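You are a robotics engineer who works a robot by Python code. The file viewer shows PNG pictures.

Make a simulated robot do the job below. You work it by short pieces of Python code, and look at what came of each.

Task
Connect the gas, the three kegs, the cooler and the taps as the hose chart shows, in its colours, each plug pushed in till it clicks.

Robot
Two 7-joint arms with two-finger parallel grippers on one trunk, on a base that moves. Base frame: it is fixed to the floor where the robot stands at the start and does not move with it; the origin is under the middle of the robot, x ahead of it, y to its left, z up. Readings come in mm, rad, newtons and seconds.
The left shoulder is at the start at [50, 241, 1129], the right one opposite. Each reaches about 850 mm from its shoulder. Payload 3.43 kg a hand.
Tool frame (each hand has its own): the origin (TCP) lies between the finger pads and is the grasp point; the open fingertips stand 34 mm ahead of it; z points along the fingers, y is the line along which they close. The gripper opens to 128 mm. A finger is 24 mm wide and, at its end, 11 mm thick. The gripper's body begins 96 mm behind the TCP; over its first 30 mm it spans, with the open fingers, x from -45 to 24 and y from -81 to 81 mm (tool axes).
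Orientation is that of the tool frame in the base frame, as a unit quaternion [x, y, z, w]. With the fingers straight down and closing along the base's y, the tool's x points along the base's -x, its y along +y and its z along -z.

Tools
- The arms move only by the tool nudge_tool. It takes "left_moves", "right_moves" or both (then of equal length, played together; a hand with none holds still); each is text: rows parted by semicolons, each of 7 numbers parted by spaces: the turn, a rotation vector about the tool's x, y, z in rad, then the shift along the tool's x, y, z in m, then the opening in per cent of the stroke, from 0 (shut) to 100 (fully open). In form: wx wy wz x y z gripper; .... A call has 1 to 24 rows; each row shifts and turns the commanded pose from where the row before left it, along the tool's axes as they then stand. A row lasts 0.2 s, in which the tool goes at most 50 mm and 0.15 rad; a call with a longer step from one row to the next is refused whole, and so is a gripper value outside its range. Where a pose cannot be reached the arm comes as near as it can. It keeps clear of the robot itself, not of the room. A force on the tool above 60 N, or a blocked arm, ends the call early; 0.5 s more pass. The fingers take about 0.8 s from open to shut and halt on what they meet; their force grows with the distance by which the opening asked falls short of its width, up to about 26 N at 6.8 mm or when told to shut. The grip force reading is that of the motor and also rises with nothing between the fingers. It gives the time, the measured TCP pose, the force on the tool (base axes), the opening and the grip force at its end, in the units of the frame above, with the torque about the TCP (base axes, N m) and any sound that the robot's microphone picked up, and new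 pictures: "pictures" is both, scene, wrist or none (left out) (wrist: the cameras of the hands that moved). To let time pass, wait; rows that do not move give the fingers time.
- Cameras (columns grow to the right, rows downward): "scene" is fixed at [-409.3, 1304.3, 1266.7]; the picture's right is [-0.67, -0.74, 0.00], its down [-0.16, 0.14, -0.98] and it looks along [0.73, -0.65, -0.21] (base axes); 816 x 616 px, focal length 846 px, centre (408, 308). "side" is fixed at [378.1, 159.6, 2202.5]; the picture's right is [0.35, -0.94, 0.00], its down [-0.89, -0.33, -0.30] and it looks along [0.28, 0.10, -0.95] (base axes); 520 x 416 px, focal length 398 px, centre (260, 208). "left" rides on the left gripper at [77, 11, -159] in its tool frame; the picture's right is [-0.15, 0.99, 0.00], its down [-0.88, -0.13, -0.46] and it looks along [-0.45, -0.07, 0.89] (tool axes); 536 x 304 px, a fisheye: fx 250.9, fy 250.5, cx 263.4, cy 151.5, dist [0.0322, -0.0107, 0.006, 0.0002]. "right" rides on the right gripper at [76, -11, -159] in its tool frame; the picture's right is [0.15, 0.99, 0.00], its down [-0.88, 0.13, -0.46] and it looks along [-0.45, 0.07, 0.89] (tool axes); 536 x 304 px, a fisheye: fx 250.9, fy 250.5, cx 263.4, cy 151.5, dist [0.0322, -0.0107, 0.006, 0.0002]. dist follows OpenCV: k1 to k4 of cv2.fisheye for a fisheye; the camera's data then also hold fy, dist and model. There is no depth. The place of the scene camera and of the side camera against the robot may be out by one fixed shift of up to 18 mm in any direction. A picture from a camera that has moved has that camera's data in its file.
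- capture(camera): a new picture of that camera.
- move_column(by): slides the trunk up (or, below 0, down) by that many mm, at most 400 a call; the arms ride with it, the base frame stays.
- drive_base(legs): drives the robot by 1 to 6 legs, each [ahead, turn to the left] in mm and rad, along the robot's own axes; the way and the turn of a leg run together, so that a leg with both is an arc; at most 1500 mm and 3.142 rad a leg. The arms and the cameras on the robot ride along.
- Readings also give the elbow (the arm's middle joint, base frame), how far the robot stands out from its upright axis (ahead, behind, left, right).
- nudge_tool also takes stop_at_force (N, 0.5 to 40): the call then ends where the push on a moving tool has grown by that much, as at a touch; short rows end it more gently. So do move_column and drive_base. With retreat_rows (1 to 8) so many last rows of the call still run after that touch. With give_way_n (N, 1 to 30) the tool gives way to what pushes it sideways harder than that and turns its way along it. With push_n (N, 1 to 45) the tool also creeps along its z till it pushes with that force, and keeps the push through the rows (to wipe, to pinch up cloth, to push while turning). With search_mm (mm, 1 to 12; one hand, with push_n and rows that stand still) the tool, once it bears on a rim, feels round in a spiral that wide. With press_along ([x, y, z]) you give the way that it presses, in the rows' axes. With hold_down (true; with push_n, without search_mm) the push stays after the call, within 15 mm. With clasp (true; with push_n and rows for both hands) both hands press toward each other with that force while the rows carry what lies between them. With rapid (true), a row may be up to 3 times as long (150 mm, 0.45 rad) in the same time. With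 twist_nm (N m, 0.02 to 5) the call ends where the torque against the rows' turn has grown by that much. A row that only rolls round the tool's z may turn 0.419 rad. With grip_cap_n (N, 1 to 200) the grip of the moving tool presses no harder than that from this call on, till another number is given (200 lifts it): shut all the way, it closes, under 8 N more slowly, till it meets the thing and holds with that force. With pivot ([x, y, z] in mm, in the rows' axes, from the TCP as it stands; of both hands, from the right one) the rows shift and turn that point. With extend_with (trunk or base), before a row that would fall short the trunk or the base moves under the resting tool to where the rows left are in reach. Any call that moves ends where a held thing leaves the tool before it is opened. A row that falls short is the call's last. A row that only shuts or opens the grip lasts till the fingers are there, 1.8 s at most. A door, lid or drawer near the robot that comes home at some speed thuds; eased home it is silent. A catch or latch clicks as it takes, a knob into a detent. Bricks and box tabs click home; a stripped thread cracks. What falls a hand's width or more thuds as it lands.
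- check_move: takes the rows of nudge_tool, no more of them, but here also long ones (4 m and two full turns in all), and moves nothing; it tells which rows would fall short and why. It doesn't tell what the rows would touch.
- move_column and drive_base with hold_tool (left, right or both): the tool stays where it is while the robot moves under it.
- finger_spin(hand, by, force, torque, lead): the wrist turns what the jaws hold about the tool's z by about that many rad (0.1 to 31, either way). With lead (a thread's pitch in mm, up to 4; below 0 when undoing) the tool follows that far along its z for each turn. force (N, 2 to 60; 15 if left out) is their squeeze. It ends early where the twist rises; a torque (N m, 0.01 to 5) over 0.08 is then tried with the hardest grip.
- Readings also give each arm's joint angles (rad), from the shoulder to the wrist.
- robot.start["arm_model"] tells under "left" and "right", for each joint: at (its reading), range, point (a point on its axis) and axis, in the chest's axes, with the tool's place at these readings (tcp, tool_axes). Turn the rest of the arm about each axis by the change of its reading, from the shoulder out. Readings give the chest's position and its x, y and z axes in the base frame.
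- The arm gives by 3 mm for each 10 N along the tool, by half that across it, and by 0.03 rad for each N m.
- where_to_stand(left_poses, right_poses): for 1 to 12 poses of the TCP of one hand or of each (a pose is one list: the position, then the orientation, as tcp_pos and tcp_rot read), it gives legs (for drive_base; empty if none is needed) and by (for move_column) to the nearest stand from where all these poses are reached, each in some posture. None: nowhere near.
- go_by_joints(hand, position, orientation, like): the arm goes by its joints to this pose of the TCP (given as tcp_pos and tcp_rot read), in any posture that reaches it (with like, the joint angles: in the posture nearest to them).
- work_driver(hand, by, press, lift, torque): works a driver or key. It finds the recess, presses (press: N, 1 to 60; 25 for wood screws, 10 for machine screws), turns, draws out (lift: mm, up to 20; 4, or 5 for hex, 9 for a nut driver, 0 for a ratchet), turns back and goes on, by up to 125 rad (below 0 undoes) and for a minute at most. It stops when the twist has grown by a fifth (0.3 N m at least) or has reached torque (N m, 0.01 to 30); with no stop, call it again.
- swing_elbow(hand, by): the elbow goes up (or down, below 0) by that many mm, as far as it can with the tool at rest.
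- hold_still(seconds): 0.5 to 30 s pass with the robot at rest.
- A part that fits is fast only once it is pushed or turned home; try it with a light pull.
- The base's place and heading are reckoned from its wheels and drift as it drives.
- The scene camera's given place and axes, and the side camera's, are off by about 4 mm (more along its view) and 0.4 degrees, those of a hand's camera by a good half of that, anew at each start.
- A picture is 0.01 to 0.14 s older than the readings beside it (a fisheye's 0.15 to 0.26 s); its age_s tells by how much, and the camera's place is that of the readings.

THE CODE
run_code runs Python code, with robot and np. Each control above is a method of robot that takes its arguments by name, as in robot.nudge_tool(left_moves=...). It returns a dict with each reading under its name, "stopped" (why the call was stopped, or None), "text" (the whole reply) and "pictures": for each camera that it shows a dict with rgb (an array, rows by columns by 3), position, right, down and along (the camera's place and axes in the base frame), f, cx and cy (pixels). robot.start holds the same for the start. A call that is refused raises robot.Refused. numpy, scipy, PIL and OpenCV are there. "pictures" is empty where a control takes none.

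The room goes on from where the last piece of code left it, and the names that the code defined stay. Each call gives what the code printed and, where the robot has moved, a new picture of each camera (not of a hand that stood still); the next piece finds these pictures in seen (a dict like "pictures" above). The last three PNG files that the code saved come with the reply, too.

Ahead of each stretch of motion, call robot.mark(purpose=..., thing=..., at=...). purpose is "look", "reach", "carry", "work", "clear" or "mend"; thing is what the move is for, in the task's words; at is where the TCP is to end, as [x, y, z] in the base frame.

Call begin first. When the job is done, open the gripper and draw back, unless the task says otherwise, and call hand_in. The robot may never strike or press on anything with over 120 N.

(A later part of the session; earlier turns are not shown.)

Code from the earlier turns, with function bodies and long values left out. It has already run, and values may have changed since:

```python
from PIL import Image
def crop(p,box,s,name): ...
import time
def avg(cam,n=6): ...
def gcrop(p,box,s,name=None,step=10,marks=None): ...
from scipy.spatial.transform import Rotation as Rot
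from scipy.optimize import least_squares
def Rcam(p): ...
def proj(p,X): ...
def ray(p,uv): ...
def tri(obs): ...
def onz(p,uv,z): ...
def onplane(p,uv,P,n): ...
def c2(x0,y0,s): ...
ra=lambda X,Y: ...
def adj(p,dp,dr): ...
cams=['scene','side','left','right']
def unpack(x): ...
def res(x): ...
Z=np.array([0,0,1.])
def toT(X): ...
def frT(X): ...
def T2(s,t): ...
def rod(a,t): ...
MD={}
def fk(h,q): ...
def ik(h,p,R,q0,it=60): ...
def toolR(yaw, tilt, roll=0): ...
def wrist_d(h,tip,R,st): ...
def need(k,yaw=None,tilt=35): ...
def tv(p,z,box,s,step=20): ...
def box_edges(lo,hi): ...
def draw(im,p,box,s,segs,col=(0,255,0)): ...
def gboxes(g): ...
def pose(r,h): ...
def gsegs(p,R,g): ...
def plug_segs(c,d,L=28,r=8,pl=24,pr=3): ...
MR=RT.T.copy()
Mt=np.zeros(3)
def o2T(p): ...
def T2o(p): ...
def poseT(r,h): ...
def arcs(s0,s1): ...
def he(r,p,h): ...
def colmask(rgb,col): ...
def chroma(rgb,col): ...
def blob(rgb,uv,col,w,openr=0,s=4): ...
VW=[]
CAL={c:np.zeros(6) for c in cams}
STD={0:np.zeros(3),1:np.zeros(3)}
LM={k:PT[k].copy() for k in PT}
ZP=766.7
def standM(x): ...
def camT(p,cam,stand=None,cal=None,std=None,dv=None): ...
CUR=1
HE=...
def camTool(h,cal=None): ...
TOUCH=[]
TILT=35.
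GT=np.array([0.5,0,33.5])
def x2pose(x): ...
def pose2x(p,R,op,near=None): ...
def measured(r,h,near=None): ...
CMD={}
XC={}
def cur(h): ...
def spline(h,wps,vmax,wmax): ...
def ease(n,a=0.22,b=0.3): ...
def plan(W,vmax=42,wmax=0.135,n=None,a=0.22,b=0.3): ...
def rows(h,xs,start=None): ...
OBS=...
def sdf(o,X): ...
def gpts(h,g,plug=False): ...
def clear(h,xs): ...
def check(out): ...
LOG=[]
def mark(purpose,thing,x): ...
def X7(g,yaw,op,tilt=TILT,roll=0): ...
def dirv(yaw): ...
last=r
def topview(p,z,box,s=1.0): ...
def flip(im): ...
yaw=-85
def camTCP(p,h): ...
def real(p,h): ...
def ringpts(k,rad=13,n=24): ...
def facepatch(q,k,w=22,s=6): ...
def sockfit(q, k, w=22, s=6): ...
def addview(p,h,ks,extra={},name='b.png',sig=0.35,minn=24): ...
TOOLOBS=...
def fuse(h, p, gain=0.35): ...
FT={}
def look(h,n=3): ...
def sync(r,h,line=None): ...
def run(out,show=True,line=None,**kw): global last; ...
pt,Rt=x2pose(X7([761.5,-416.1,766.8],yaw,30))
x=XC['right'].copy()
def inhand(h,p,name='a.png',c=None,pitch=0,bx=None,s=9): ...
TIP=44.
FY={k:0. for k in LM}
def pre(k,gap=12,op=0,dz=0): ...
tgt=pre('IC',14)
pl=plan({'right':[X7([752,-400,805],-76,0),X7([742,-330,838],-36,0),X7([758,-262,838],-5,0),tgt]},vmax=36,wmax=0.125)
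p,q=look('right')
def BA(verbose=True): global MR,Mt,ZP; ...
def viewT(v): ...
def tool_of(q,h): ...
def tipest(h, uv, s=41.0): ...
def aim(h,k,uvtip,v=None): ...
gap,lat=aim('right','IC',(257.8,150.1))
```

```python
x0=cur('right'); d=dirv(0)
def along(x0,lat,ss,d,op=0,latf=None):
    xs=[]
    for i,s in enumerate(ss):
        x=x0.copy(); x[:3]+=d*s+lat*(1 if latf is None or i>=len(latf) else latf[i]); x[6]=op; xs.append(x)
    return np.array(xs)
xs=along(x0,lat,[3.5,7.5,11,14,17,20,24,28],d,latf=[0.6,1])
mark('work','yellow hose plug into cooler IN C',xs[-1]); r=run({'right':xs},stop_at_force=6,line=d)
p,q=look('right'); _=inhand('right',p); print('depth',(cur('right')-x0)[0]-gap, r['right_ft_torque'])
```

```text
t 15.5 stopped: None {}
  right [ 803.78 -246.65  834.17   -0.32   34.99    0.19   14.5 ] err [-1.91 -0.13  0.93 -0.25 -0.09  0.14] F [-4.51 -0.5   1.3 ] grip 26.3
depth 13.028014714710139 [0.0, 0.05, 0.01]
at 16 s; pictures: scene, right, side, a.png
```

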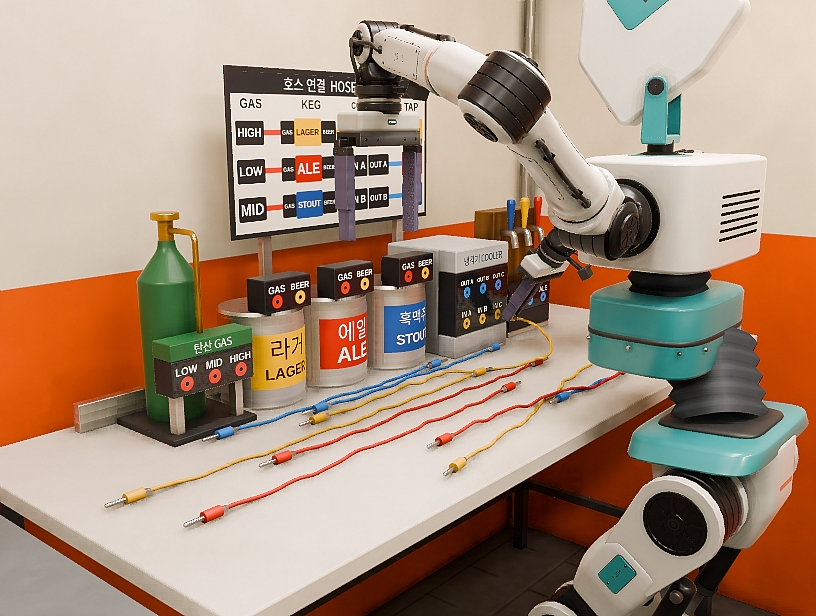

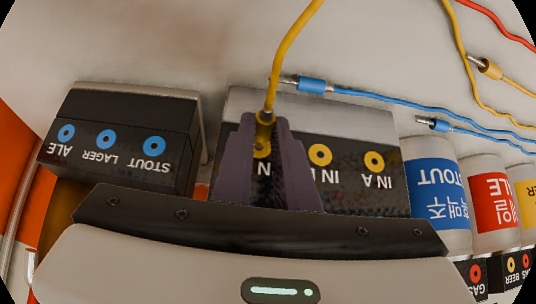

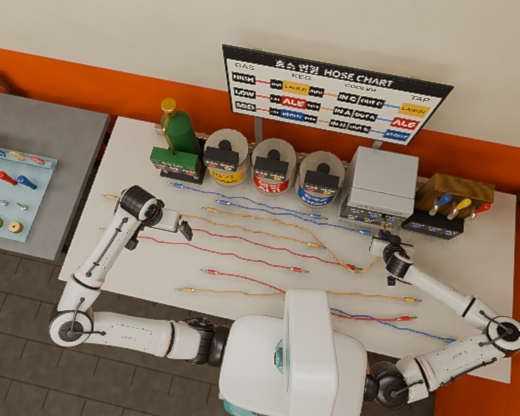

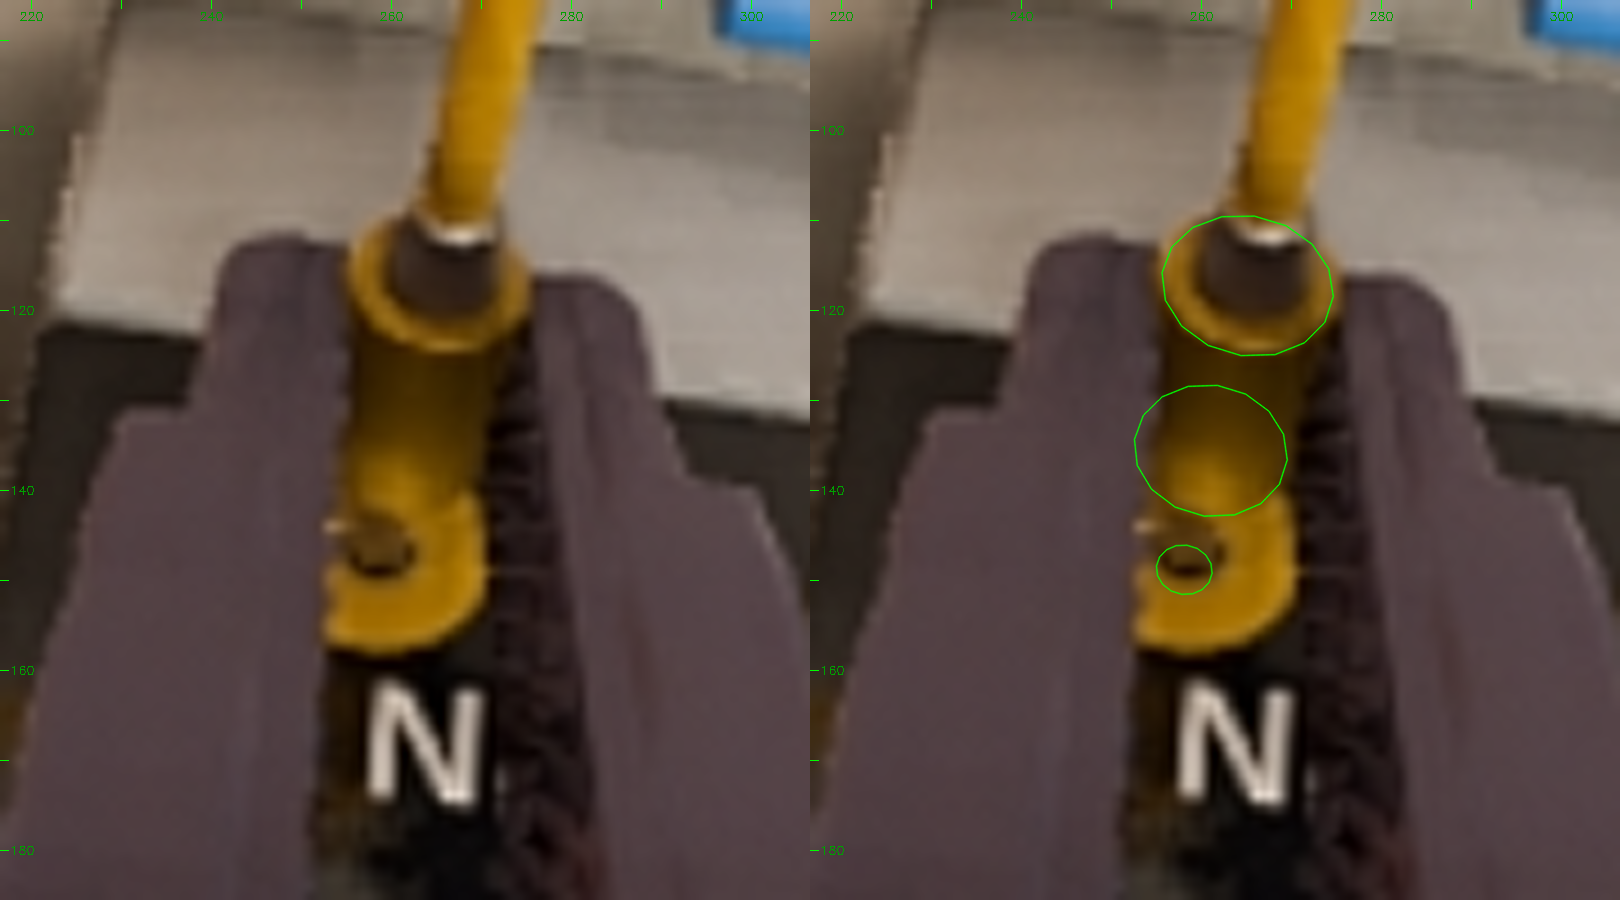

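```python
x1=cur('right')
xs=along(x1,np.zeros(3),[4,8,11,13,15,16.5,18,19.5,21,22.5,24],d)
mark('work','yellow hose plug into cooler IN C',xs[5]); r=run({'right':xs},stop_at_force=18,line=d)
print(r['text'].split('chest axes')[1])
p,q=look('right'); _=inhand('right',p); print('depth',(cur('right')-x0)[0]-gap, r['right_ft_torque'])
```

```text
t 18.2 stopped: None {'heard': 'snap'}
  right [ 822.25 -246.26  832.93   -0.28   34.26   -0.01   14.5 ] err [-6.77  0.4  -0.58 -0.14 -0.8  -0.09] F [-15.82  -2.1    5.8 ] grip 25.8
: [[0.9903, 0.1389, 0.0018], [-0.1389, 0.9903, -0.0001], [-0.0018, -0.0002, 1.0]]
heard: snap
depth 34.76407278793465 [-0.1, 0.32, -0.04]
at 18 s; pictures: scene, right, side, a.png
```

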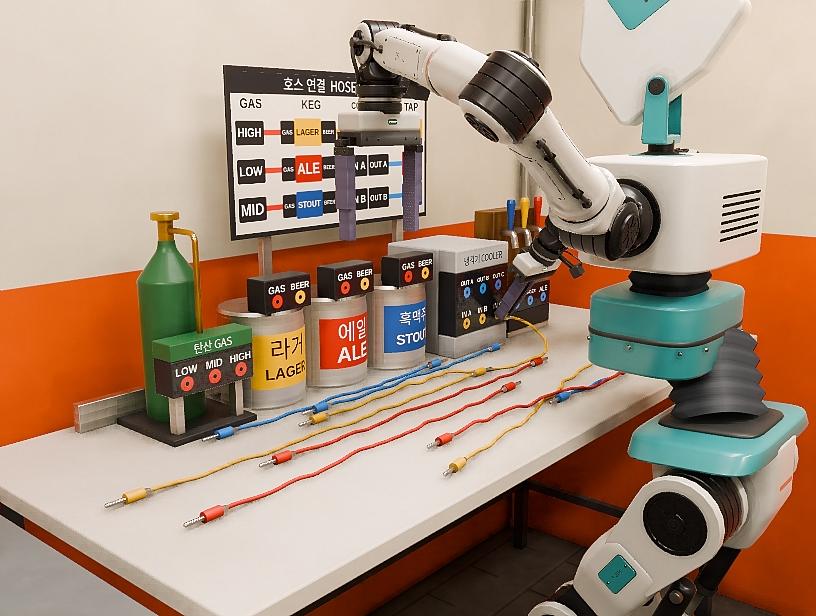

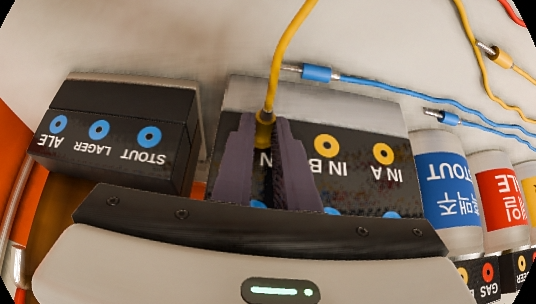

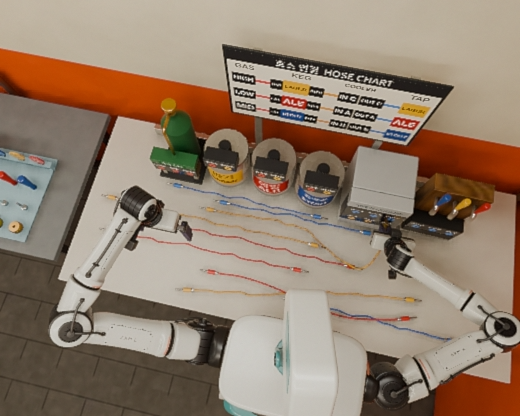

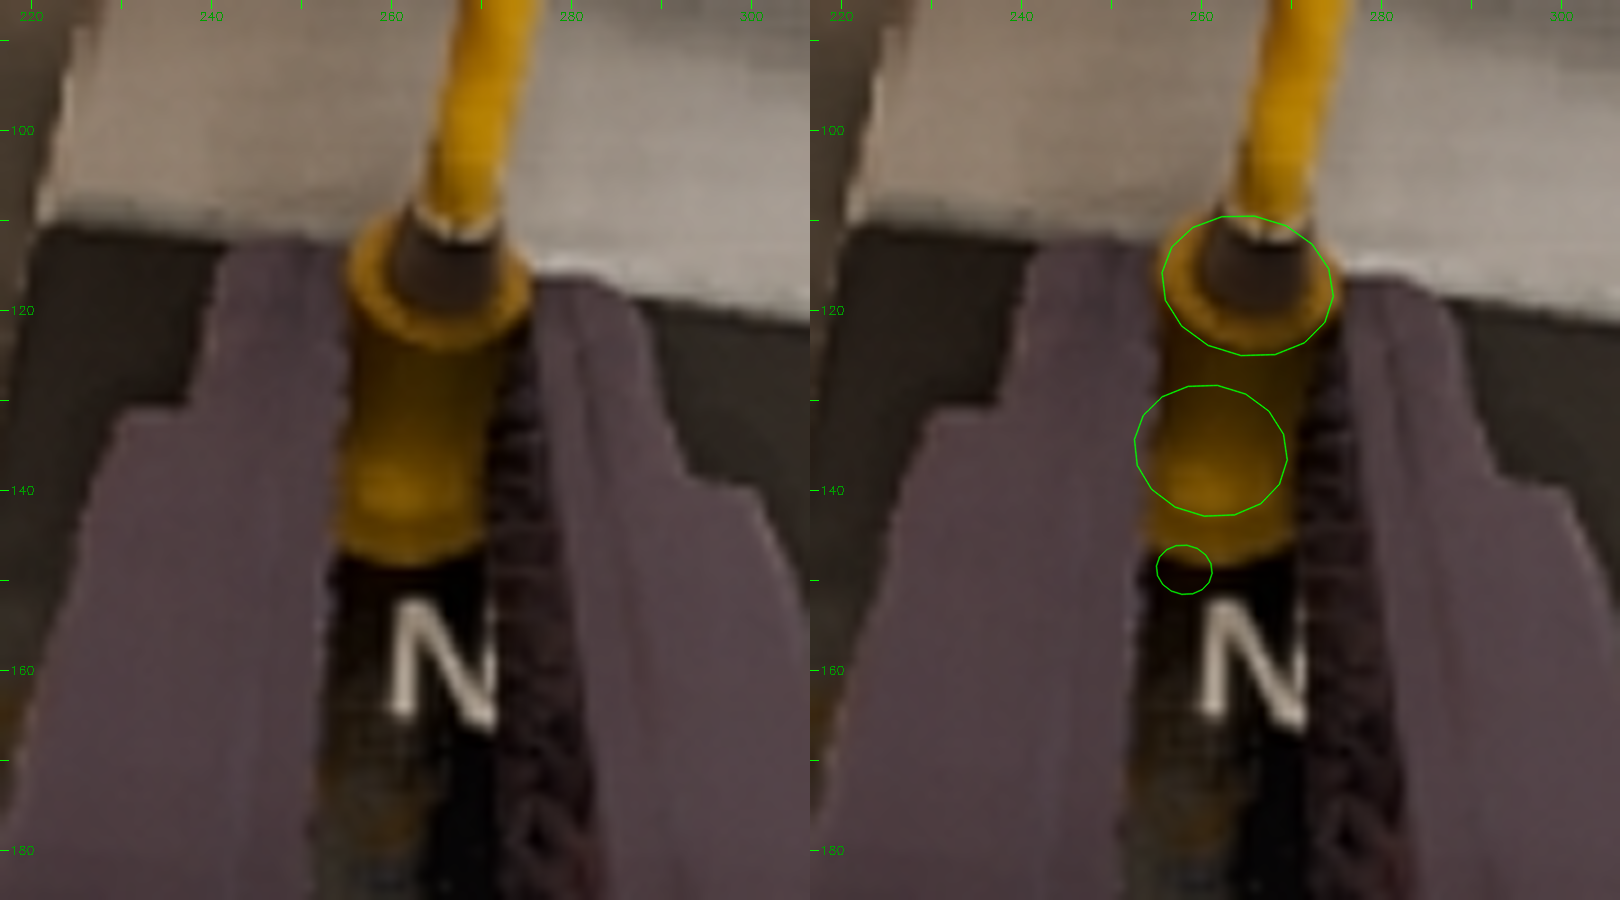

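```python
def setcmd(h,x):
    pt,Rt=x2pose(x); CMD[h]=(T2o(pt),MR.T@Rt); XC[h]=np.array(x,float)
def look(h,n=3,gain=0.3):
    p=avg(h,n); key=(h,len(LOG)); F=np.linalg.norm(last[h+'_ft_force'])
    if gain and F<2.5: p=fuse(h,p,0 if key in FT else gain); FT[key]=1; XC[h]=cur(h)
    return p,camT(p,h)
setcmd('right',along(x0,lat,[52],d)[0]); print(x0,XC['right'])
xs=along(x0,lat,[47,43.5,41.5,41,41,41],d)
mark('work','yellow hose plug in cooler IN C',xs[-1]); r=run({'right':xs})
p,q=look('right',gain=0); _=inhand('right',p); print(real(p,'right'))
```

```text
[ 777.69 -248.76  833.11   -0.07   35.09    0.05    0.  ] [ 829.69 -246.53  833.24   -0.07   35.09    0.05    0.  ]
t 19.4 stopped: None {'left_mean force': [0.04, -0.04, -0.2], 'right_mean force': [4.96, 0.21, 0.17]}
  right [ 822.19 -246.99  833.97   -0.21   35.61    0.12   14.5 ] err [ 3.51 -0.46  0.74 -0.14  0.52  0.07] F [ 5.14 -0.8   0.2 ] grip 25.8
[ 821.7  -247.06  834.     -0.23   35.61    0.07    0.  ]
at 19 s; pictures: scene, side, a.png
```

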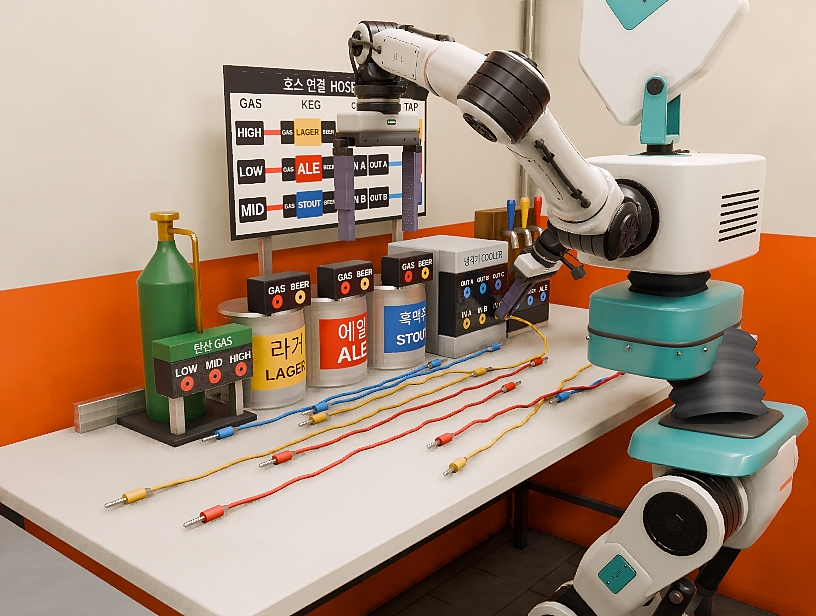

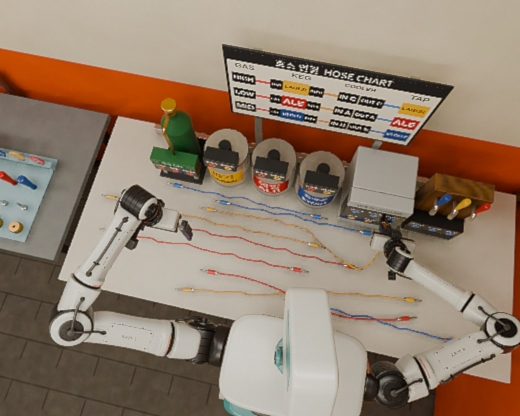

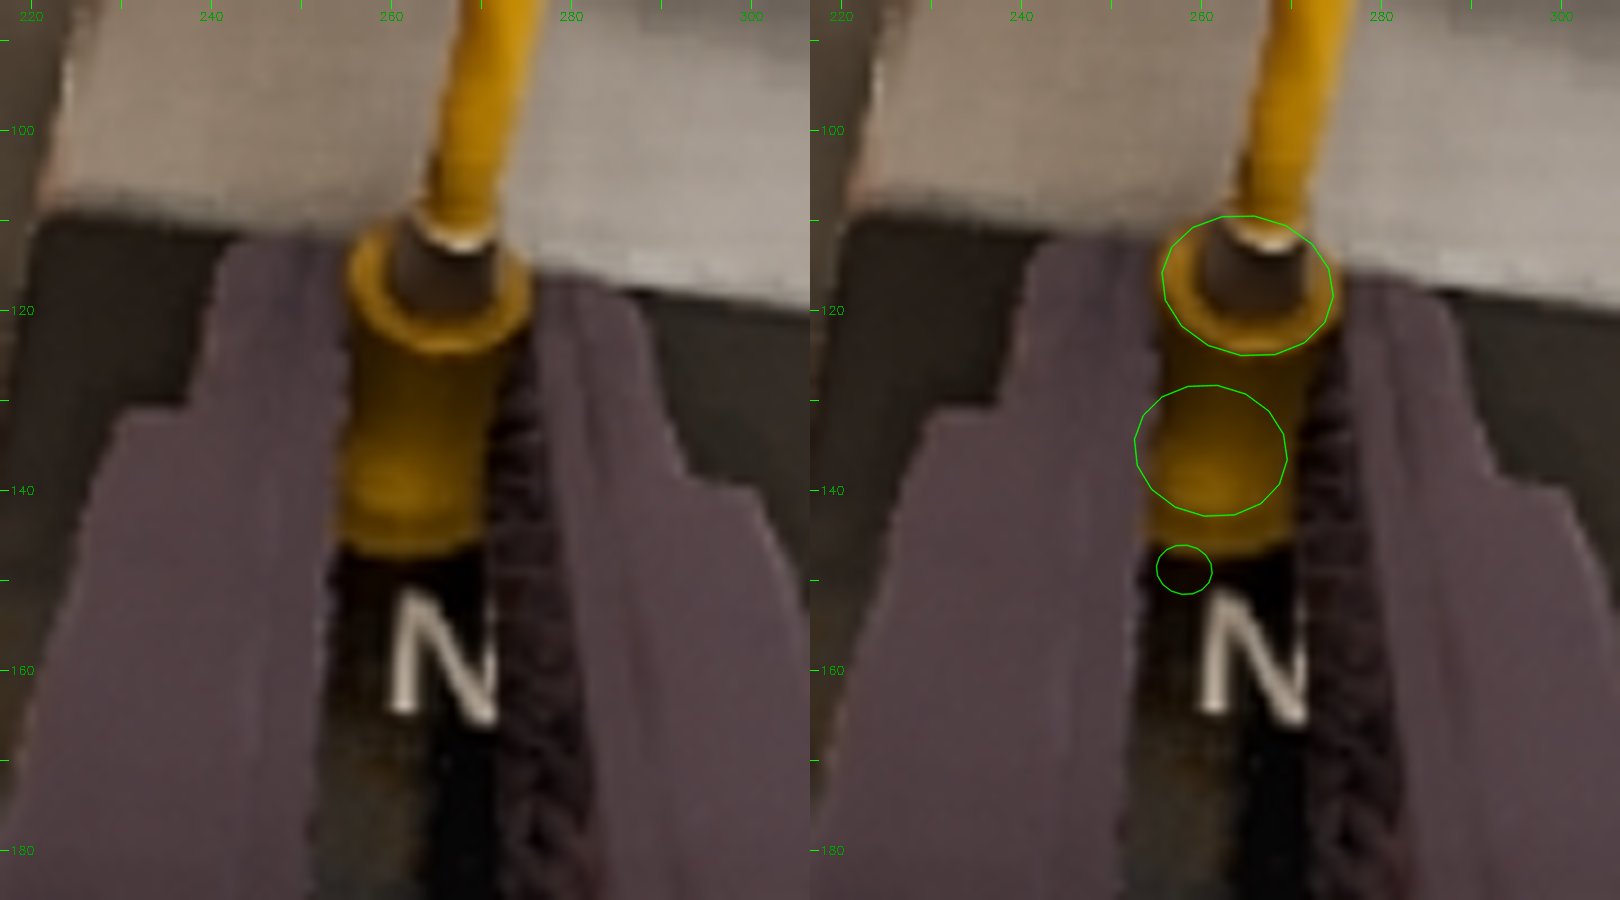

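```python
def overview(name='a.png',box=(420,900,-560,820),s=1.15,n=4):
    a=camT(avg('side',n),'side'); b=camT(avg('scene',2),'scene')
    Image.fromarray(np.vstack([tv(a,763,box,s,50),tv(b,763,box,s,50)])).save(name); return a,b
sv,cv_=overview()
Image.fromarray(tv(q,764,(640,880,-300,400),2)).save('b.png')
```

```text
at 19 s; pictures: a.png, b.png
```

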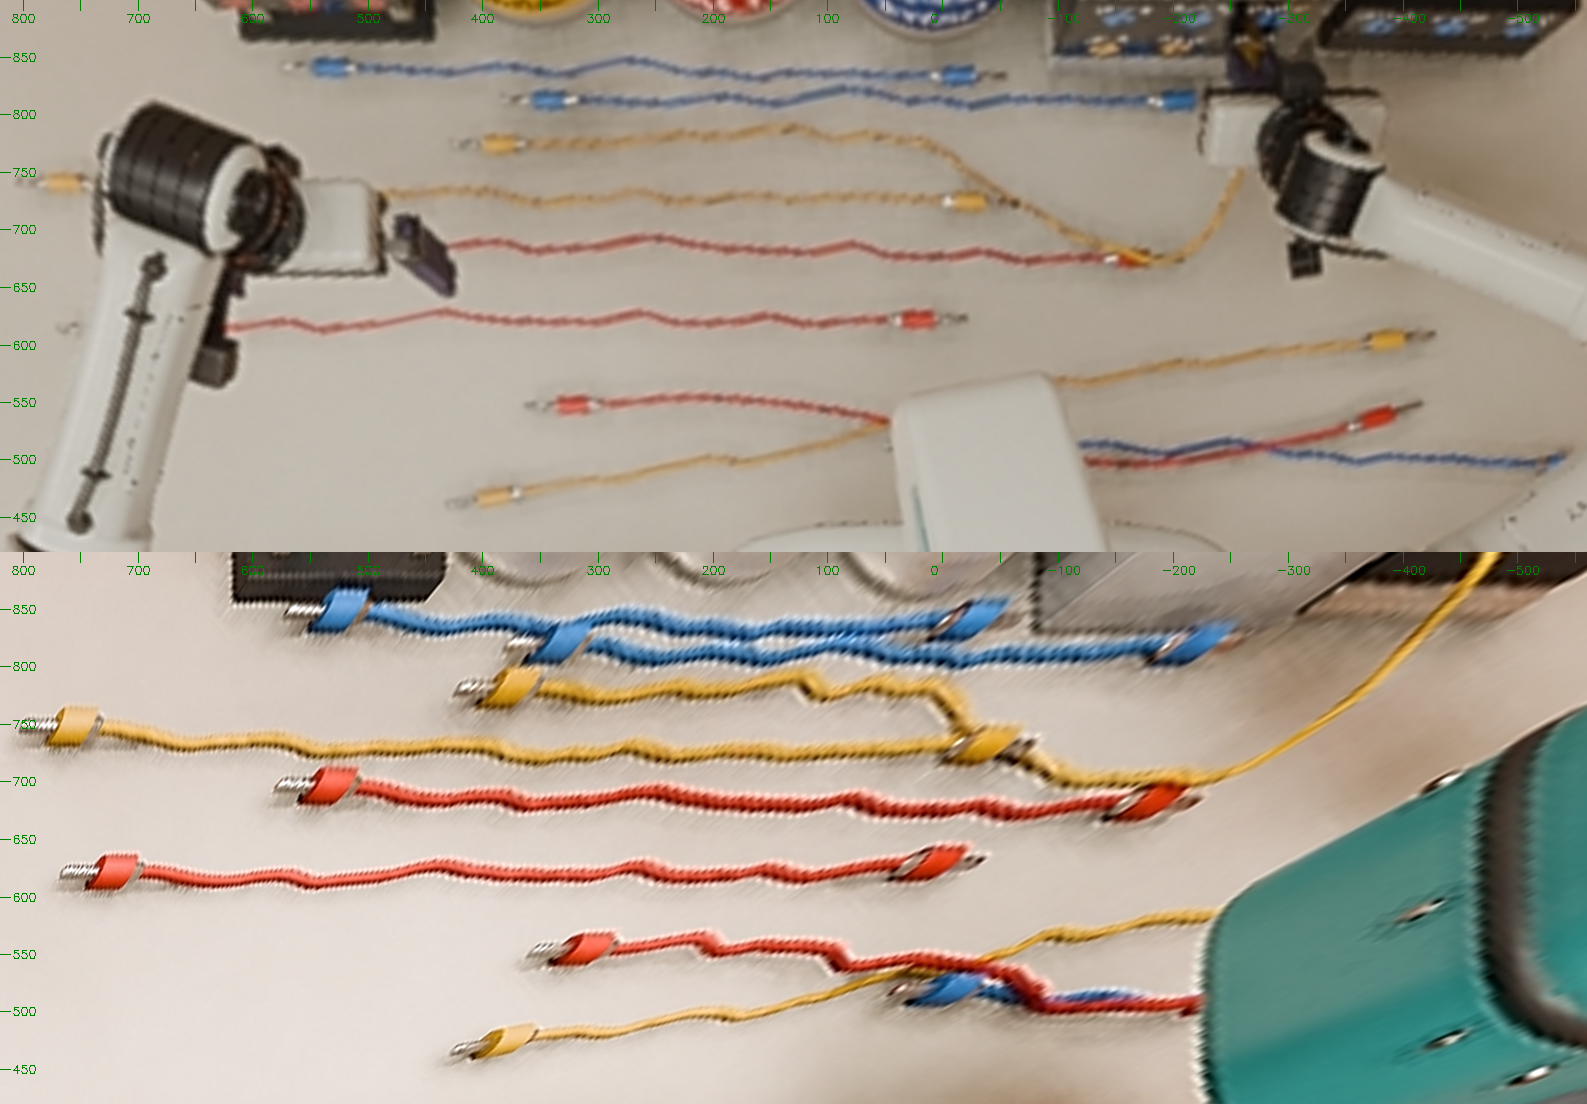

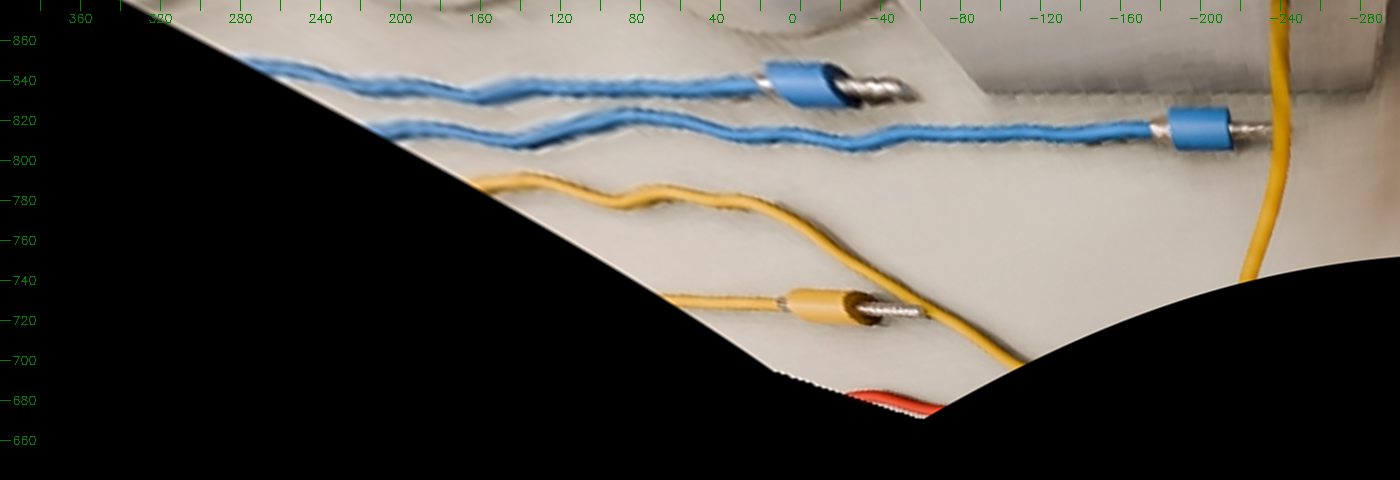

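```python
for o_i,o in enumerate(OBS):
    if o[0]=='cooler': OBS[o_i]=('cooler','b',(835,-283,700),(1030,-92,998))
g=LM['B2L'].copy(); g[2]=767.2; print(g,LM['B1R'])
for yw in (90,86,82,78): print(yw,clear('left',X7(g,yw,22)),clear('left',X7(g-dirv(yw)*12+[0,0,22],yw,22)))
for yw in (-90,-80,-70,-65,-60): print(yw,clear('right',X7(LM['B1R'],yw,26)),wrist_d('right',LM['B1R'],toolR(yw,35),(280,12,0,1129)),clear('right',X7(LM['B1R'],yw,26,45)),wrist_d('right',LM['B1R'],toolR(yw,45),(280,12,0,1129)))
def release(h,op=30):
    x=cur(h); a=x.copy(); a[:3]+=dirv(x[3])*2.5; a[6]=op; return np.array([a,a,a])
def lift_off(x,dist=30,op=30):
    y=x.copy(); R=toolR(*x[3:6]); y[:3]+=-R[:,2]*dist; y[6]=op; return y
def seq(h,first,wps,**kw):
    # rows 'first', then a smooth path from their end
    keep=(CMD[h],XC[h]); setcmd(h,first[-1]); o=plan({h:wps},**kw)[h]; CMD[h],XC[h]=keep; return np.vstack([first,o])
def pad(W):
    n=max(len(v) for v in W.values()); return {h:np.vstack([v]+[v[-1:]]*(n-len(v))) for h,v in W.items()}
yaw=83; hov=X7(g-dirv(yaw)*12+[0,0,22],yaw,24)
Lp=plan({'left':[X7([715,345,930],55,50,26),hov]})['left']
rel=release('right'); Rp=seq('right',rel,[lift_off(rel[-1]),X7([755,-215,905],-25,34)],vmax=20,wmax=0.07)
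pl=pad({'left':Lp,'right':Rp}); check(pl); print(len(Lp),len(Rp))
```

```text
[811.57 341.99 767.2 ] [832.05 -12.59 767.73]
90 {'finger': (37.1, 'kegL', 0), 'body': (5.6, 'kegA', 0), 'cam': (48.4, 'kegA', 0)} {'finger': (40.3, 'kegL', 0), 'body': (-1.0, 'headA', 0), 'cam': (47.4, 'headA', 0)}
86 {'finger': (38.6, 'kegL', 0), 'body': (11.7, 'kegA', 0), 'cam': (59.3, 'kegA', 0)} {'finger': (41.3, 'kegL', 0), 'body': (3.0, 'headA', 0), 'cam': (59.8, 'kegA', 0)}
82 {'finger': (39.2, 'kegL', 0), 'body': (18.8, 'kegA', 0), 'cam': (69.7, 'kegA', 0)} {'finger': (41.7, 'kegL', 0), 'body': (9.5, 'headA', 0), 'cam': (71.1, 'kegA', 0)}
78 {'finger': (38.8, 'kegL', 0), 'body': (21.2, 'headA', 0), 'cam': (80.3, 'kegA', 0)} {'finger': (42.3, 'kegL', 0), 'body': (16.2, 'headA', 0), 'cam': (82.4, 'kegA', 0)}
-90 {'finger': (-1.0, 'kegS', 0), 'body': (-29.7, 'kegS', 0), 'cam': (28.0, 'kegA', 0)} 640.016857189259 {'finger': (-1.0, 'kegS', 0), 'body': (-13.8, 'kegS', 0), 'cam': (28.0, 'kegA', 0)} 668.6956408417108
-80 {'finger': (2.1, 'kegS', 0), 'body': (-16.7, 'kegS', 0), 'cam': (59.9, 'kegA', 0)} 617.6966276101115 {'finger': (3.2, 'kegS', 0), 'body': (3.0, 'kegS', 0), 'cam': (60.0, 'kegA', 0)} 642.2974804993197
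-70 {'finger': (5.8, 'kegS', 0), 'body': (-2.5, 'kegS', 0), 'cam': (87.5, 'kegA', 0)} 593.5396037109732 {'finger': (7.1, 'kegS', 0), 'body': (19.3, 'kegS', 0), 'cam': (89.4, 'kegA', 0)} 613.5751018106837
-65 {'finger': (6.3, 'kegS', 0), 'body': (4.7, 'kegS', 0), 'cam': (100.6, 'kegA', 0)} 580.9399313787966 {'finger': (6.5, 'kegS', 0), 'body': (27.2, 'kegS', 0), 'cam': (104.0, 'kegA', 0)} 598.5242813435791
-60 {'finger': (5.8, 'kegS', 0), 'body': (8.6, 'headS', 0), 'cam': (113.7, 'kegA', 0)} 568.0942138786108 {'finger': (6.2, 'kegS', 0), 'body': (34.9, 'kegS', 0), 'cam': (118.5, 'kegA', 0)} 583.1251453740225
left 16 rows {'finger': (40.7, 'kegL', 15), 'body': (7.8, 'headA', 15), 'cam': (68.3, 'kegA', 15)}
right 16 rows {'finger': (3.3, 'cooler', 2), 'body': (62.4, 'cooler', 0), 'cam': (163.9, 'cooler', 2)}
left hand would fall short: row 12, 13, 14, 15 (row 12: joint 1, 2 at its end (1 is at the shoulder); short by 13.0 mm and 0.035 rad; another posture of the arm reaches the last pose; with extend_with the robot looks for a place from which the rows are in reach)
15 16
at 19 s; pictures: scene, side
```

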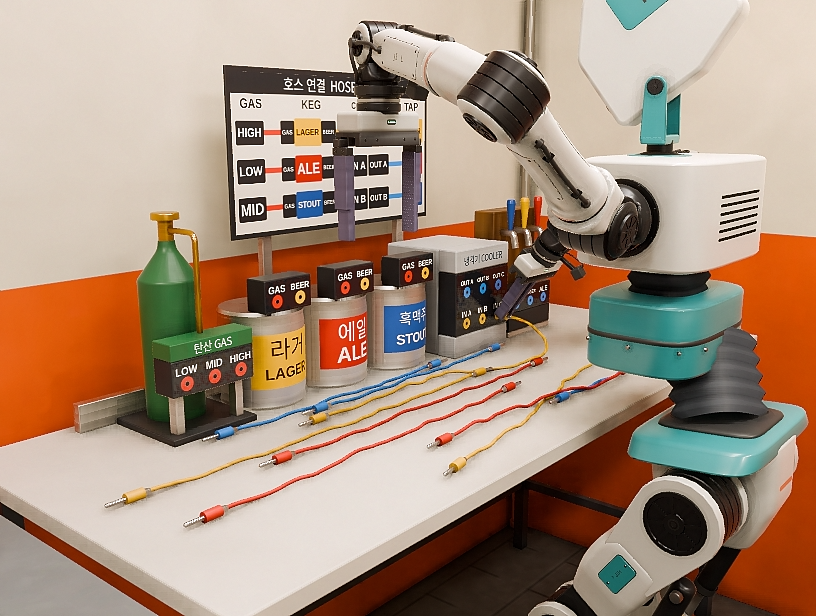

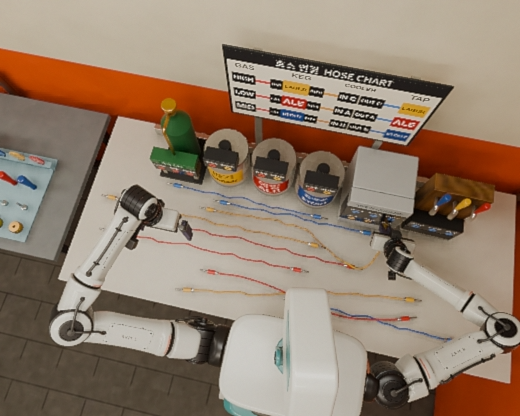

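```python
def chest(r=None):
    r=r or last; R=np.array(r['chest axes']).T; return o2T(r['chest position']),MR@R
def x2chest(x):
    cp,cR=chest(); p,R=x2pose(x); return cR.T@(p-cp),cR.T@R
def q2x(h,q,op=30,near=None):
    cp,cR=chest(); p,R,_,pts=fk(h,q); return pose2x(cp+cR@p,cR@R,op,near),cp+pts@cR.T
def sols(h,x,n=60,seed=0):
    rng=np.random.default_rng(seed); p,R=x2chest(x); lo,hi=MD[h]['rng'].T; out=[]
    for i in range(n):
        q,e=ik(h,p,R,rng.uniform(lo,hi))
        if e<0.5: out.append(q)
    return out
qL=np.array(last['left_joint angles']); print(qL,last['right_joint angles'])
lo,hi=MD['left']['rng'].T
for nm,x in (('hover',hov),('OC',pre('OC',0)),('via',X7([690,350,980],40,60,20))):
    print(nm)
    S_=sols('left',x,80); S_.sort(key=lambda q:np.abs(q-qL).sum())
    for q in S_[:14]: print(q,'margin %.2f'%min((q-lo).min(),(hi-q).min()),'elbow',q2x('left',q)[1][3])
```

```text
[ 0.18  2.12  0.25  1.85  2.23 -1.8   0.38] [1.803, 1.004, -2.11, 2.08, -2.285, 0.986, -1.768]
hover
[ 0.61 -0.34  0.15  1.46 -1.01 -1.8   1.12] margin 0.06 elbow [513.63 152.45 897.76]
[ 0.6  -0.33  0.14  1.46 -1.01 -1.81  1.13] margin 0.07 elbow [513.72 153.75 897.27]
[ 0.6  -0.31  0.12  1.46 -0.98 -1.83  1.14] margin 0.09 elbow [514.15 159.76 895.16]
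[ 0.61 -0.35  0.16  1.46 -1.02 -1.8   1.12] margin 0.06 elbow [513.49 150.43 898.53]
[ 0.61 -0.36  0.18  1.46 -1.04 -1.78  1.11] margin 0.04 elbow [513.27 146.33 900.2 ]
[ 0.61 -0.36  0.18  1.46 -1.04 -1.78  1.11] margin 0.04 elbow [513.24 145.87 900.39]
[ 0.61 -0.37  0.18  1.46 -1.05 -1.78  1.11] margin 0.04 elbow [513.18 144.8  900.84]
[ 0.61 -0.37  0.18  1.46 -1.05 -1.78  1.11] margin 0.04 elbow [513.18 144.77 900.85]
[ 0.61 -0.37  0.18  1.46 -1.05 -1.78  1.11] margin 0.04 elbow [513.18 144.69 900.89]
[ 0.61 -0.37  0.18  1.46 -1.05 -1.78  1.11] margin 0.03 elbow [513.17 144.5  900.97]
[ 0.6  -0.14 -0.09  1.46 -0.74 -1.96  1.26] margin 0.04 elbow [519.56 208.46 885.62]
[ 0.6  -0.12 -0.1   1.46 -0.72 -1.97  1.27] margin 0.03 elbow [520.18 212.66 885.4 ]
[ 1.15  0.54 -1.31  1.46  0.73 -1.97  2.22] margin 0.04 elbow [ 583.52  394.19 1019.03]
[ 1.34  0.55 -1.6   1.46  0.96 -1.84  2.34] margin 0.17 elbow [ 595.85  399.06 1064.27]
OC
via
[-0.27  2.31  0.4   2.21  1.81 -1.19  1.6 ] margin 0.26 elbow [ 403.37  476.6  1329.03]
[-0.17  2.53  0.21  2.21  1.97 -0.96  1.51] margin 0.03 elbow [ 392.67  425.2  1377.75]
[-0.42  2.14  0.62  2.21  1.71 -1.38  1.64] margin 0.31 elbow [ 415.88  506.27 1283.52]
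[-1.12  1.95  1.46  2.21  1.53 -1.76  1.66] margin 0.03 elbow [ 448.71  533.16 1183.21]
[-1.12  1.95  1.46  2.21  1.53 -1.76  1.66] margin 0.03 elbow [ 448.71  533.16 1183.21]
[ 1.48  1.15 -1.07  2.21  1.43 -1.98  1.64] margin 0.03 elbow [ 470.68  528.4  1124.65]
[ 1.49  1.15 -1.08  2.21  1.43 -1.97  1.64] margin 0.03 elbow [ 470.38  528.56 1125.42]
[ 1.5   1.16 -1.09  2.21  1.43 -1.97  1.64] margin 0.04 elbow [ 469.83  528.84 1126.82]
[ 1.51  1.16 -1.1   2.21  1.43 -1.96  1.64] margin 0.04 elbow [ 469.37  529.08 1127.98]
[ 1.51  1.16 -1.11  2.21  1.43 -1.96  1.64] margin 0.05 elbow [ 469.    529.26 1128.94]
[ 1.53  1.16 -1.12  2.21  1.44 -1.95  1.64] margin 0.05 elbow [ 468.52  529.5  1130.18]
[ 1.63  1.18 -1.24  2.21  1.46 -1.91  1.65] margin 0.10 elbow [ 463.97  531.37 1141.97]
[ 1.69  1.19 -1.31  2.21  1.47 -1.89  1.65] margin 0.12 elbow [ 461.33  532.19 1148.91]
[ 1.92  1.2  -1.57  2.21  1.52 -1.8   1.66] margin 0.21 elbow [ 452.39  533.39 1173.01]
at 19 s; pictures: none, as the robot has not moved
```

```python
_=gcrop(cv_,(560,260,816,616),3,'a.png')
cp,cR=chest()
for z in (740,760,780,800,820):
    print(z,[np.round((onz(cv_,uv,z)-cp)@cR)[:2] for uv in [(632,437),(640,444),(742,464),(752,458),(806,410),(795,405)]])
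def reach(h,x,st,tries=8):
    u,v,hd,zc=st; cR=rod(Z,np.radians(hd)); p,R=x2pose(x); p=cR.T@(p-[u,v,zc]); R=cR.T@R
    sh=np.array([50,241 if h=='left' else -241,0]); dd=np.linalg.norm(p-R[:,2]*237-sh)
    if dd>603 or dd<200: return None
    lo,hi=MD[h]['rng'].T; s=1 if h=='left' else -1; best=None
    for q0 in ([1.5,0.6,-1.7,1.5,1.2,-1.5,1.5],[1.5,0.6,-1.7,1.5,1.7,-1.2,0],[1.9,0.2,-2.1,1.2,1.8,-1.2,-0.5],[1.3,-0.1,-1.4,1.3,1.4,-1.2,0],[1.6,0.1,-1.6,1.3,1.4,-1.2,-1.5]):
        q0=np.array(q0,float)
        if h=='right': q0=q0*[1,1,1,1,-1,-1,-1]
        q,e=ik(h,p,R,q0,40)
        if e<0.5 and q[1]>-0.33: return q
    return None
KEYS=['B1R','B2L','Y1L','Y2L','Y2R','R1L','R1R','R2L','R2R','R3L','R3R','Y3L','Y3R','B3L','B3R']+[k for k in LM if not k[1].isdigit()]
def xk(k):
    if k[1].isdigit(): return X7(LM[k],{'B1R':-62,'B2L':82}.get(k,90 if k[2]=='L' else -90),0)
    return pre(k,-36)
t=time.time()
for st in [(280,12,0,1129),(280,12,-15,1129),(280,12,-25,1129),(280,12,15,1129),(280,12,25,1129),(270,-150,0,1129),(270,200,0,1129),(270,280,0,1129)]:
    print(st)
    for h in ('left','right'): print('  ',h,' '.join(k for k in KEYS if reach(h,xk(k),st) is not None))
print(time.time()-t)
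```

```text
740 [array([70., 41.]), array([45., 62.]), array([-115.,   38.]), array([-118.,    3.]), array([-118., -299.]), array([ -93., -316.])]
760 [array([48., 90.]), array([ 24., 111.]), array([-130.,   87.]), array([-133.,   54.]), array([-133., -237.]), array([-109., -253.])]
780 [array([ 26., 139.]), array([  3., 159.]), array([-145.,  137.]), array([-148.,  104.]), array([-148., -175.]), array([-125., -191.])]
800 [array([  3., 189.]), array([-18., 207.]), array([-160.,  186.]), array([-163.,  155.]), array([-163., -113.]), array([-141., -128.])]
820 [array([-19., 238.]), array([-40., 256.]), array([-175.,  236.]), array([-178.,  206.]), array([-178.,  -51.]), array([-157.,  -65.])]
(280, 12, 0, 1129)
   left B1R B2L Y1L Y2L Y2R R1L R1R R2L R2R R3L LOW MID HIGH LG LB AG AB SG SB OA IA
   right B1R Y2R R1R R3L R3R Y3R B3L B3R AB SG SB OA OB OC IA IB IC TS TL TA
(280, 12, -15, 1129)
   left B1R B2L Y1L Y2L Y2R R1L R1R R2L R2R R3R Y3R B3L LOW MID HIGH LG LB AG AB SG SB OA OB OC IA IB IC
   right R1R R3R Y3R B3L B3R SG SB OA OB OC IA IB IC TS TL TA
(280, 12, -25, 1129)
   left B1R B2L Y1L Y2L Y2R R1L R1R R2L R2R R3R Y3R B3L LOW MID HIGH LG LB AG AB SG SB OA OB OC IA IB IC
   right R1R R3R Y3R B3L B3R SB OA OB OC IA IB IC TS TL TA
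(280, 12, 15, 1129)
   left B1R B2L Y1L Y2R R1L R1R R2L R2R LOW MID HIGH LG LB AG AB SG SB
   right B1R B2L Y1L Y2R R1R R2R R3L Y3R B3R AG AB SG SB OA OB OC IA IB IC TS TL TA
(280, 12, 25, 1129)
   left B1R B2L Y1L Y2R R1L R2L R2R R3L Y3L LOW MID HIGH LG LB AG AB SG
   right B1R B2L Y1L Y2R R1R R2R R3L Y3L B3R LB AG AB SG SB OA OB OC IA IB IC TS TL TA
(270, -150, 0, 1129)
   left B1R B2L Y1L Y2R R1L R1R R2L R2R R3L R3R Y3L Y3R B3L MID HIGH LG LB AG AB SG SB OA OB OC IA IB IC
   right R1R R3R Y3R B3L SB OA OB OC IA IB IC TS TL TA
(270, 200, 0, 1129)
   left B1R B2L Y1L Y2L Y2R R1L R2L R2R R3L Y3L LOW MID HIGH LG LB AG AB SG
   right B1R B2L Y1L Y2R R1R R2R R3L R3R Y3L Y3R B3L B3R LB AG AB SG SB OA OB OC IA IB IC TL TA
(270, 280, 0, 1129)
   left B2L Y1L Y2L R1L R2L R2R R3L Y3L LOW MID HIGH LG LB AG AB
   right B1R B2L Y1L Y2R R1L R1R R2R R3L R3R Y3L Y3R B3L B3R LG LB AG AB SG SB OA OB OC IA IB IC TS TL
5.373738050460815
at 19 s; pictures: a.png
```

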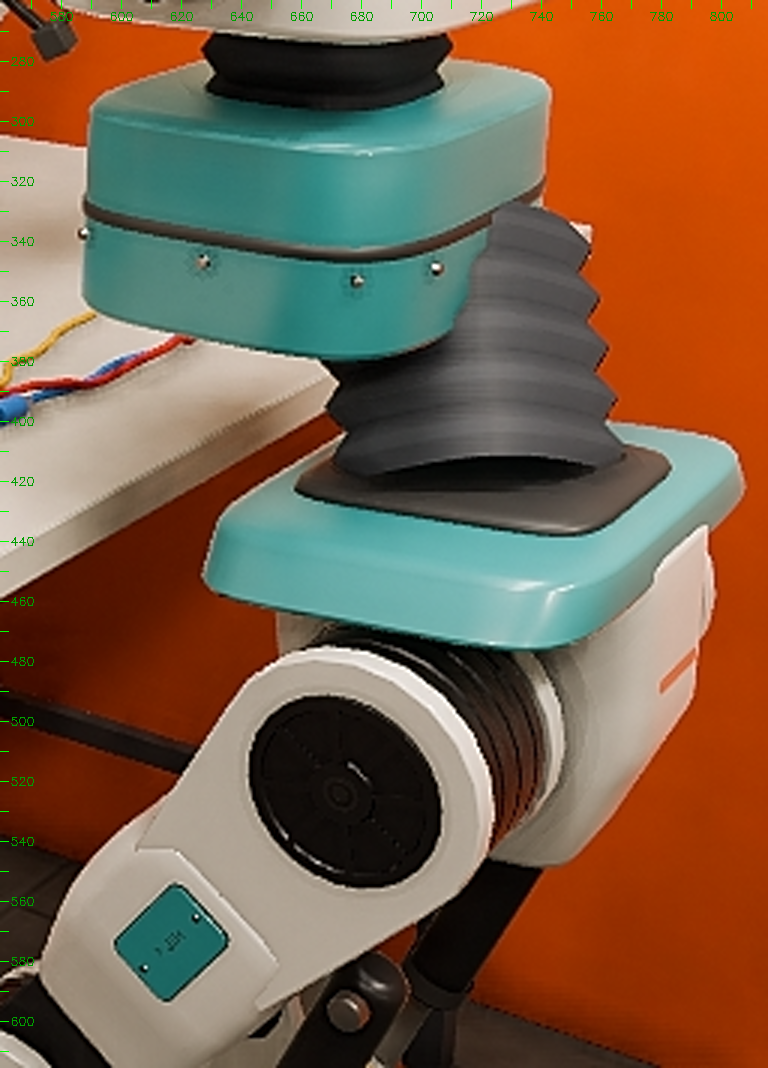

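```python
def elbowsol(h,x,n=100):
    S_=[q for q in sols(h,x,n) if q[1]<1.45 and q[0]>1.1 and q[2]<-1.0 and (q[5]<0 if h=='left' else q[5]>0)]; S_.sort(key=lambda q:q[0]); return S_
for via in (X7([720,345,930],60,60,28),X7([750,335,870],72,60,32),X7([660,380,1000],35,60,18)):
    S_=elbowsol('left',via); print('via',via)
    for q in S_[::max(1,len(S_)//5)]:
        xs=np.array([q2x('left',qL+(q-qL)*t,128)[0] for t in np.linspace(0,1,15)])
        a,b=xs[0,:3],xs[-1,:3]; dev=np.linalg.norm(np.cross(xs[:,:3]-a,(b-a)/np.linalg.norm(b-a)),axis=1).max()
        print(q,'elbow',q2x('left',q)[1][3],'dev %.0f'%dev,'minz %.0f'%xs[:,2].min(),clear('left',xs))
print(xs[:,:6])
for q in elbowsol('left',hov)[::3]: print(q,q2x('left',q)[1][3])
```

```text
via [720. 345. 930.  60.  28.   0.  60.]
[ 1.56  0.98 -1.41  2.13  1.22 -1.97  2.09] elbow [ 517.42  499.2  1128.75] dev 112 minz 909 {'finger': (82.5, 'headL', 14), 'body': (130.1, 'headL', 13), 'cam': (218.7, 'headA', 14)}
[ 1.58  0.98 -1.44  2.13  1.23 -1.95  2.09] elbow [ 516.98  499.5  1132.43] dev 111 minz 909 {'finger': (82.5, 'headL', 14), 'body': (130.1, 'headL', 13), 'cam': (218.7, 'headA', 14)}
[ 1.74  0.99 -1.63  2.13  1.28 -1.87  2.12] elbow [ 513.77  500.03 1158.74] dev 106 minz 907 {'finger': (82.5, 'headL', 14), 'body': (129.8, 'headL', 13), 'cam': (218.7, 'headA', 14)}
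[ 1.76  0.99 -1.65  2.13  1.29 -1.86  2.12] elbow [ 513.33  499.89 1162.24] dev 105 minz 907 {'finger': (82.5, 'headL', 14), 'body': (129.7, 'headL', 13), 'cam': (218.7, 'headA', 14)}
[ 2.23  0.88 -2.2   2.13  1.46 -1.56  2.18] elbow [ 502.05  481.27 1246.7 ] dev 80 minz 903 {'finger': (82.5, 'headL', 14), 'body': (130.2, 'headL', 14), 'cam': (218.7, 'headA', 14)}
[ 2.24  0.88 -2.21  2.13  1.46 -1.55  2.18] elbow [ 501.8   480.59 1248.35] dev 80 minz 903 {'finger': (82.5, 'headL', 14), 'body': (130.2, 'headL', 14), 'cam': (218.7, 'headA', 14)}
[ 2.35  0.82 -2.35  2.13  1.51 -1.45  2.19] elbow [ 498.08  468.18 1273.88] dev 72 minz 901 {'finger': (82.5, 'headL', 14), 'body': (129.1, 'headA', 13), 'cam': (218.7, 'headA', 14)}
[ 2.36  0.8  -2.37  2.13  1.52 -1.44  2.19] elbow [ 497.48  465.92 1277.85] dev 75 minz 901 {'finger': (82.5, 'headL', 14), 'body': (128.7, 'headA', 13), 'cam': (218.7, 'headA', 14)}
[ 2.48  0.7  -2.54  2.13  1.59 -1.29  2.19] elbow [ 492.19  442.38 1311.7 ] dev 103 minz 897 {'finger': (82.5, 'headL', 14), 'body': (125.7, 'headA', 12), 'cam': (218.7, 'headA', 14)}
via [750. 335. 870.  72.  32.   0.  60.]
[ 1.43  0.8  -1.49  1.93  1.06 -1.97  2.29] elbow [ 557.34  460.94 1097.28] dev 128 minz 850 {'finger': (52.8, 'kegL', 14), 'body': (78.1, 'headL', 13), 'cam': (154.0, 'headA', 14)}
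[ 1.51  0.8  -1.59  1.93  1.11 -1.92  2.32] elbow [ 558.66  461.27 1113.61] dev 123 minz 850 {'finger': (52.8, 'kegL', 14), 'body': (78.1, 'headL', 13), 'cam': (154.0, 'headA', 14)}
[ 2.    0.68 -2.2   1.93  1.39 -1.55  2.44] elbow [ 563.26  434.51 1220.71] dev 86 minz 842 {'finger': (52.8, 'kegL', 14), 'body': (79.1, 'headL', 14), 'cam': (154.0, 'headA', 14)}
[ 2.11  0.6  -2.35  1.93  1.47 -1.43  2.46] elbow [ 563.07  416.35 1250.49] dev 97 minz 838 {'finger': (52.8, 'kegL', 14), 'body': (79.1, 'headL', 14), 'cam': (154.0, 'headA', 14)}
[ 2.15  0.56 -2.42  1.93  1.51 -1.38  2.46] elbow [ 562.7   406.42 1263.45] dev 108 minz 836 {'finger': (52.8, 'kegL', 14), 'body': (79.1, 'headL', 14), 'cam': (154.0, 'headA', 14)}
via [ 660.  380. 1000.   35.   18.    0.   60.]
[ 1.99  1.35 -1.53  2.24  1.6  -1.84  1.45] elbow [ 406.82  550.3  1163.73] dev 78 minz 985 {'finger': (160.2, 'headL', 14), 'body': (230.3, 'headL', 14), 'cam': (334.0, 'headL', 14)}
[ 2.06  1.35 -1.61  2.24  1.61 -1.82  1.45] elbow [ 404.91  550.29 1167.67] dev 78 minz 984 {'finger': (160.2, 'headL', 14), 'body': (230.2, 'headL', 14), 'cam': (334.0, 'headL', 14)}
[ 2.38  1.34 -1.95  2.24  1.64 -1.75  1.45] elbow [ 395.74  549.25 1187.04] dev 76 minz 980 {'finger': (160.2, 'headL', 14), 'body': (229.6, 'headL', 13), 'cam': (334.0, 'headL', 14)}
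[ 2.55  1.32 -2.14  2.24  1.66 -1.7   1.44] elbow [ 390.06  547.68 1199.61] dev 75 minz 979 {'finger': (160.2, 'headL', 14), 'body': (228.8, 'headL', 13), 'cam': (334.0, 'headL', 14)}
[ 2.64  1.3  -2.25  2.24  1.68 -1.67  1.44] elbow [ 386.4   546.25 1207.98] dev 73 minz 978 {'finger': (160.2, 'headL', 14), 'body': (228.2, 'headL', 13), 'cam': (334.0, 'headL', 14)}
[ 2.79  1.26 -2.43  2.24  1.7  -1.61  1.43] elbow [ 379.57  542.61 1224.2 ] dev 69 minz 977 {'finger': (160.2, 'headL', 14), 'body': (226.7, 'headL', 12), 'cam': (332.9, 'headL', 13)}
[[ 592.14  422.32 1104.77    0.4    -0.03   -0.02]
 [ 581.8   442.7  1089.93    8.21    1.5    -2.73]
 [ 575.54  453.83 1070.86   14.53    2.06   -6.04]
 [ 574.39  456.03 1049.92   19.41    1.8    -9.38]
 [ 578.32  450.29 1029.47   22.96    1.05  -12.34]
 [ 586.38  438.16 1011.44   25.3     0.15  -14.62]
 [ 597.12  421.64  997.05   26.59   -0.55  -16.05]
 [ 608.99  402.98  986.73   27.05   -0.76  -16.51]
 [ 620.67  384.52  980.3    26.96   -0.31  -15.97]
 [ 631.3   368.55  977.22   26.69    0.89  -14.5 ]
 [ 640.46  357.07  976.89   26.6     2.87  -12.19]
 [ 648.06  351.69  978.96   27.1     5.61   -9.26]
 [ 654.08  353.5   983.36   28.51    9.08   -6.  ]
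 [ 658.27  362.98  990.31   31.09   13.23   -2.77]
 [ 660.01  380.   1000.02   35.     18.     -0.  ]]
[ 1.15  0.54 -1.31  1.46  0.73 -1.97  2.22] [ 583.52  394.19 1019.03]
[ 1.69  0.46 -2.15  1.46  1.34 -1.53  2.48] [ 614.23  374.65 1151.73]
[ 1.85  0.33 -2.44  1.46  1.56 -1.33  2.5 ] [ 619.92  340.17 1195.84]
at 19 s; pictures: none, as the robot has not moved
```

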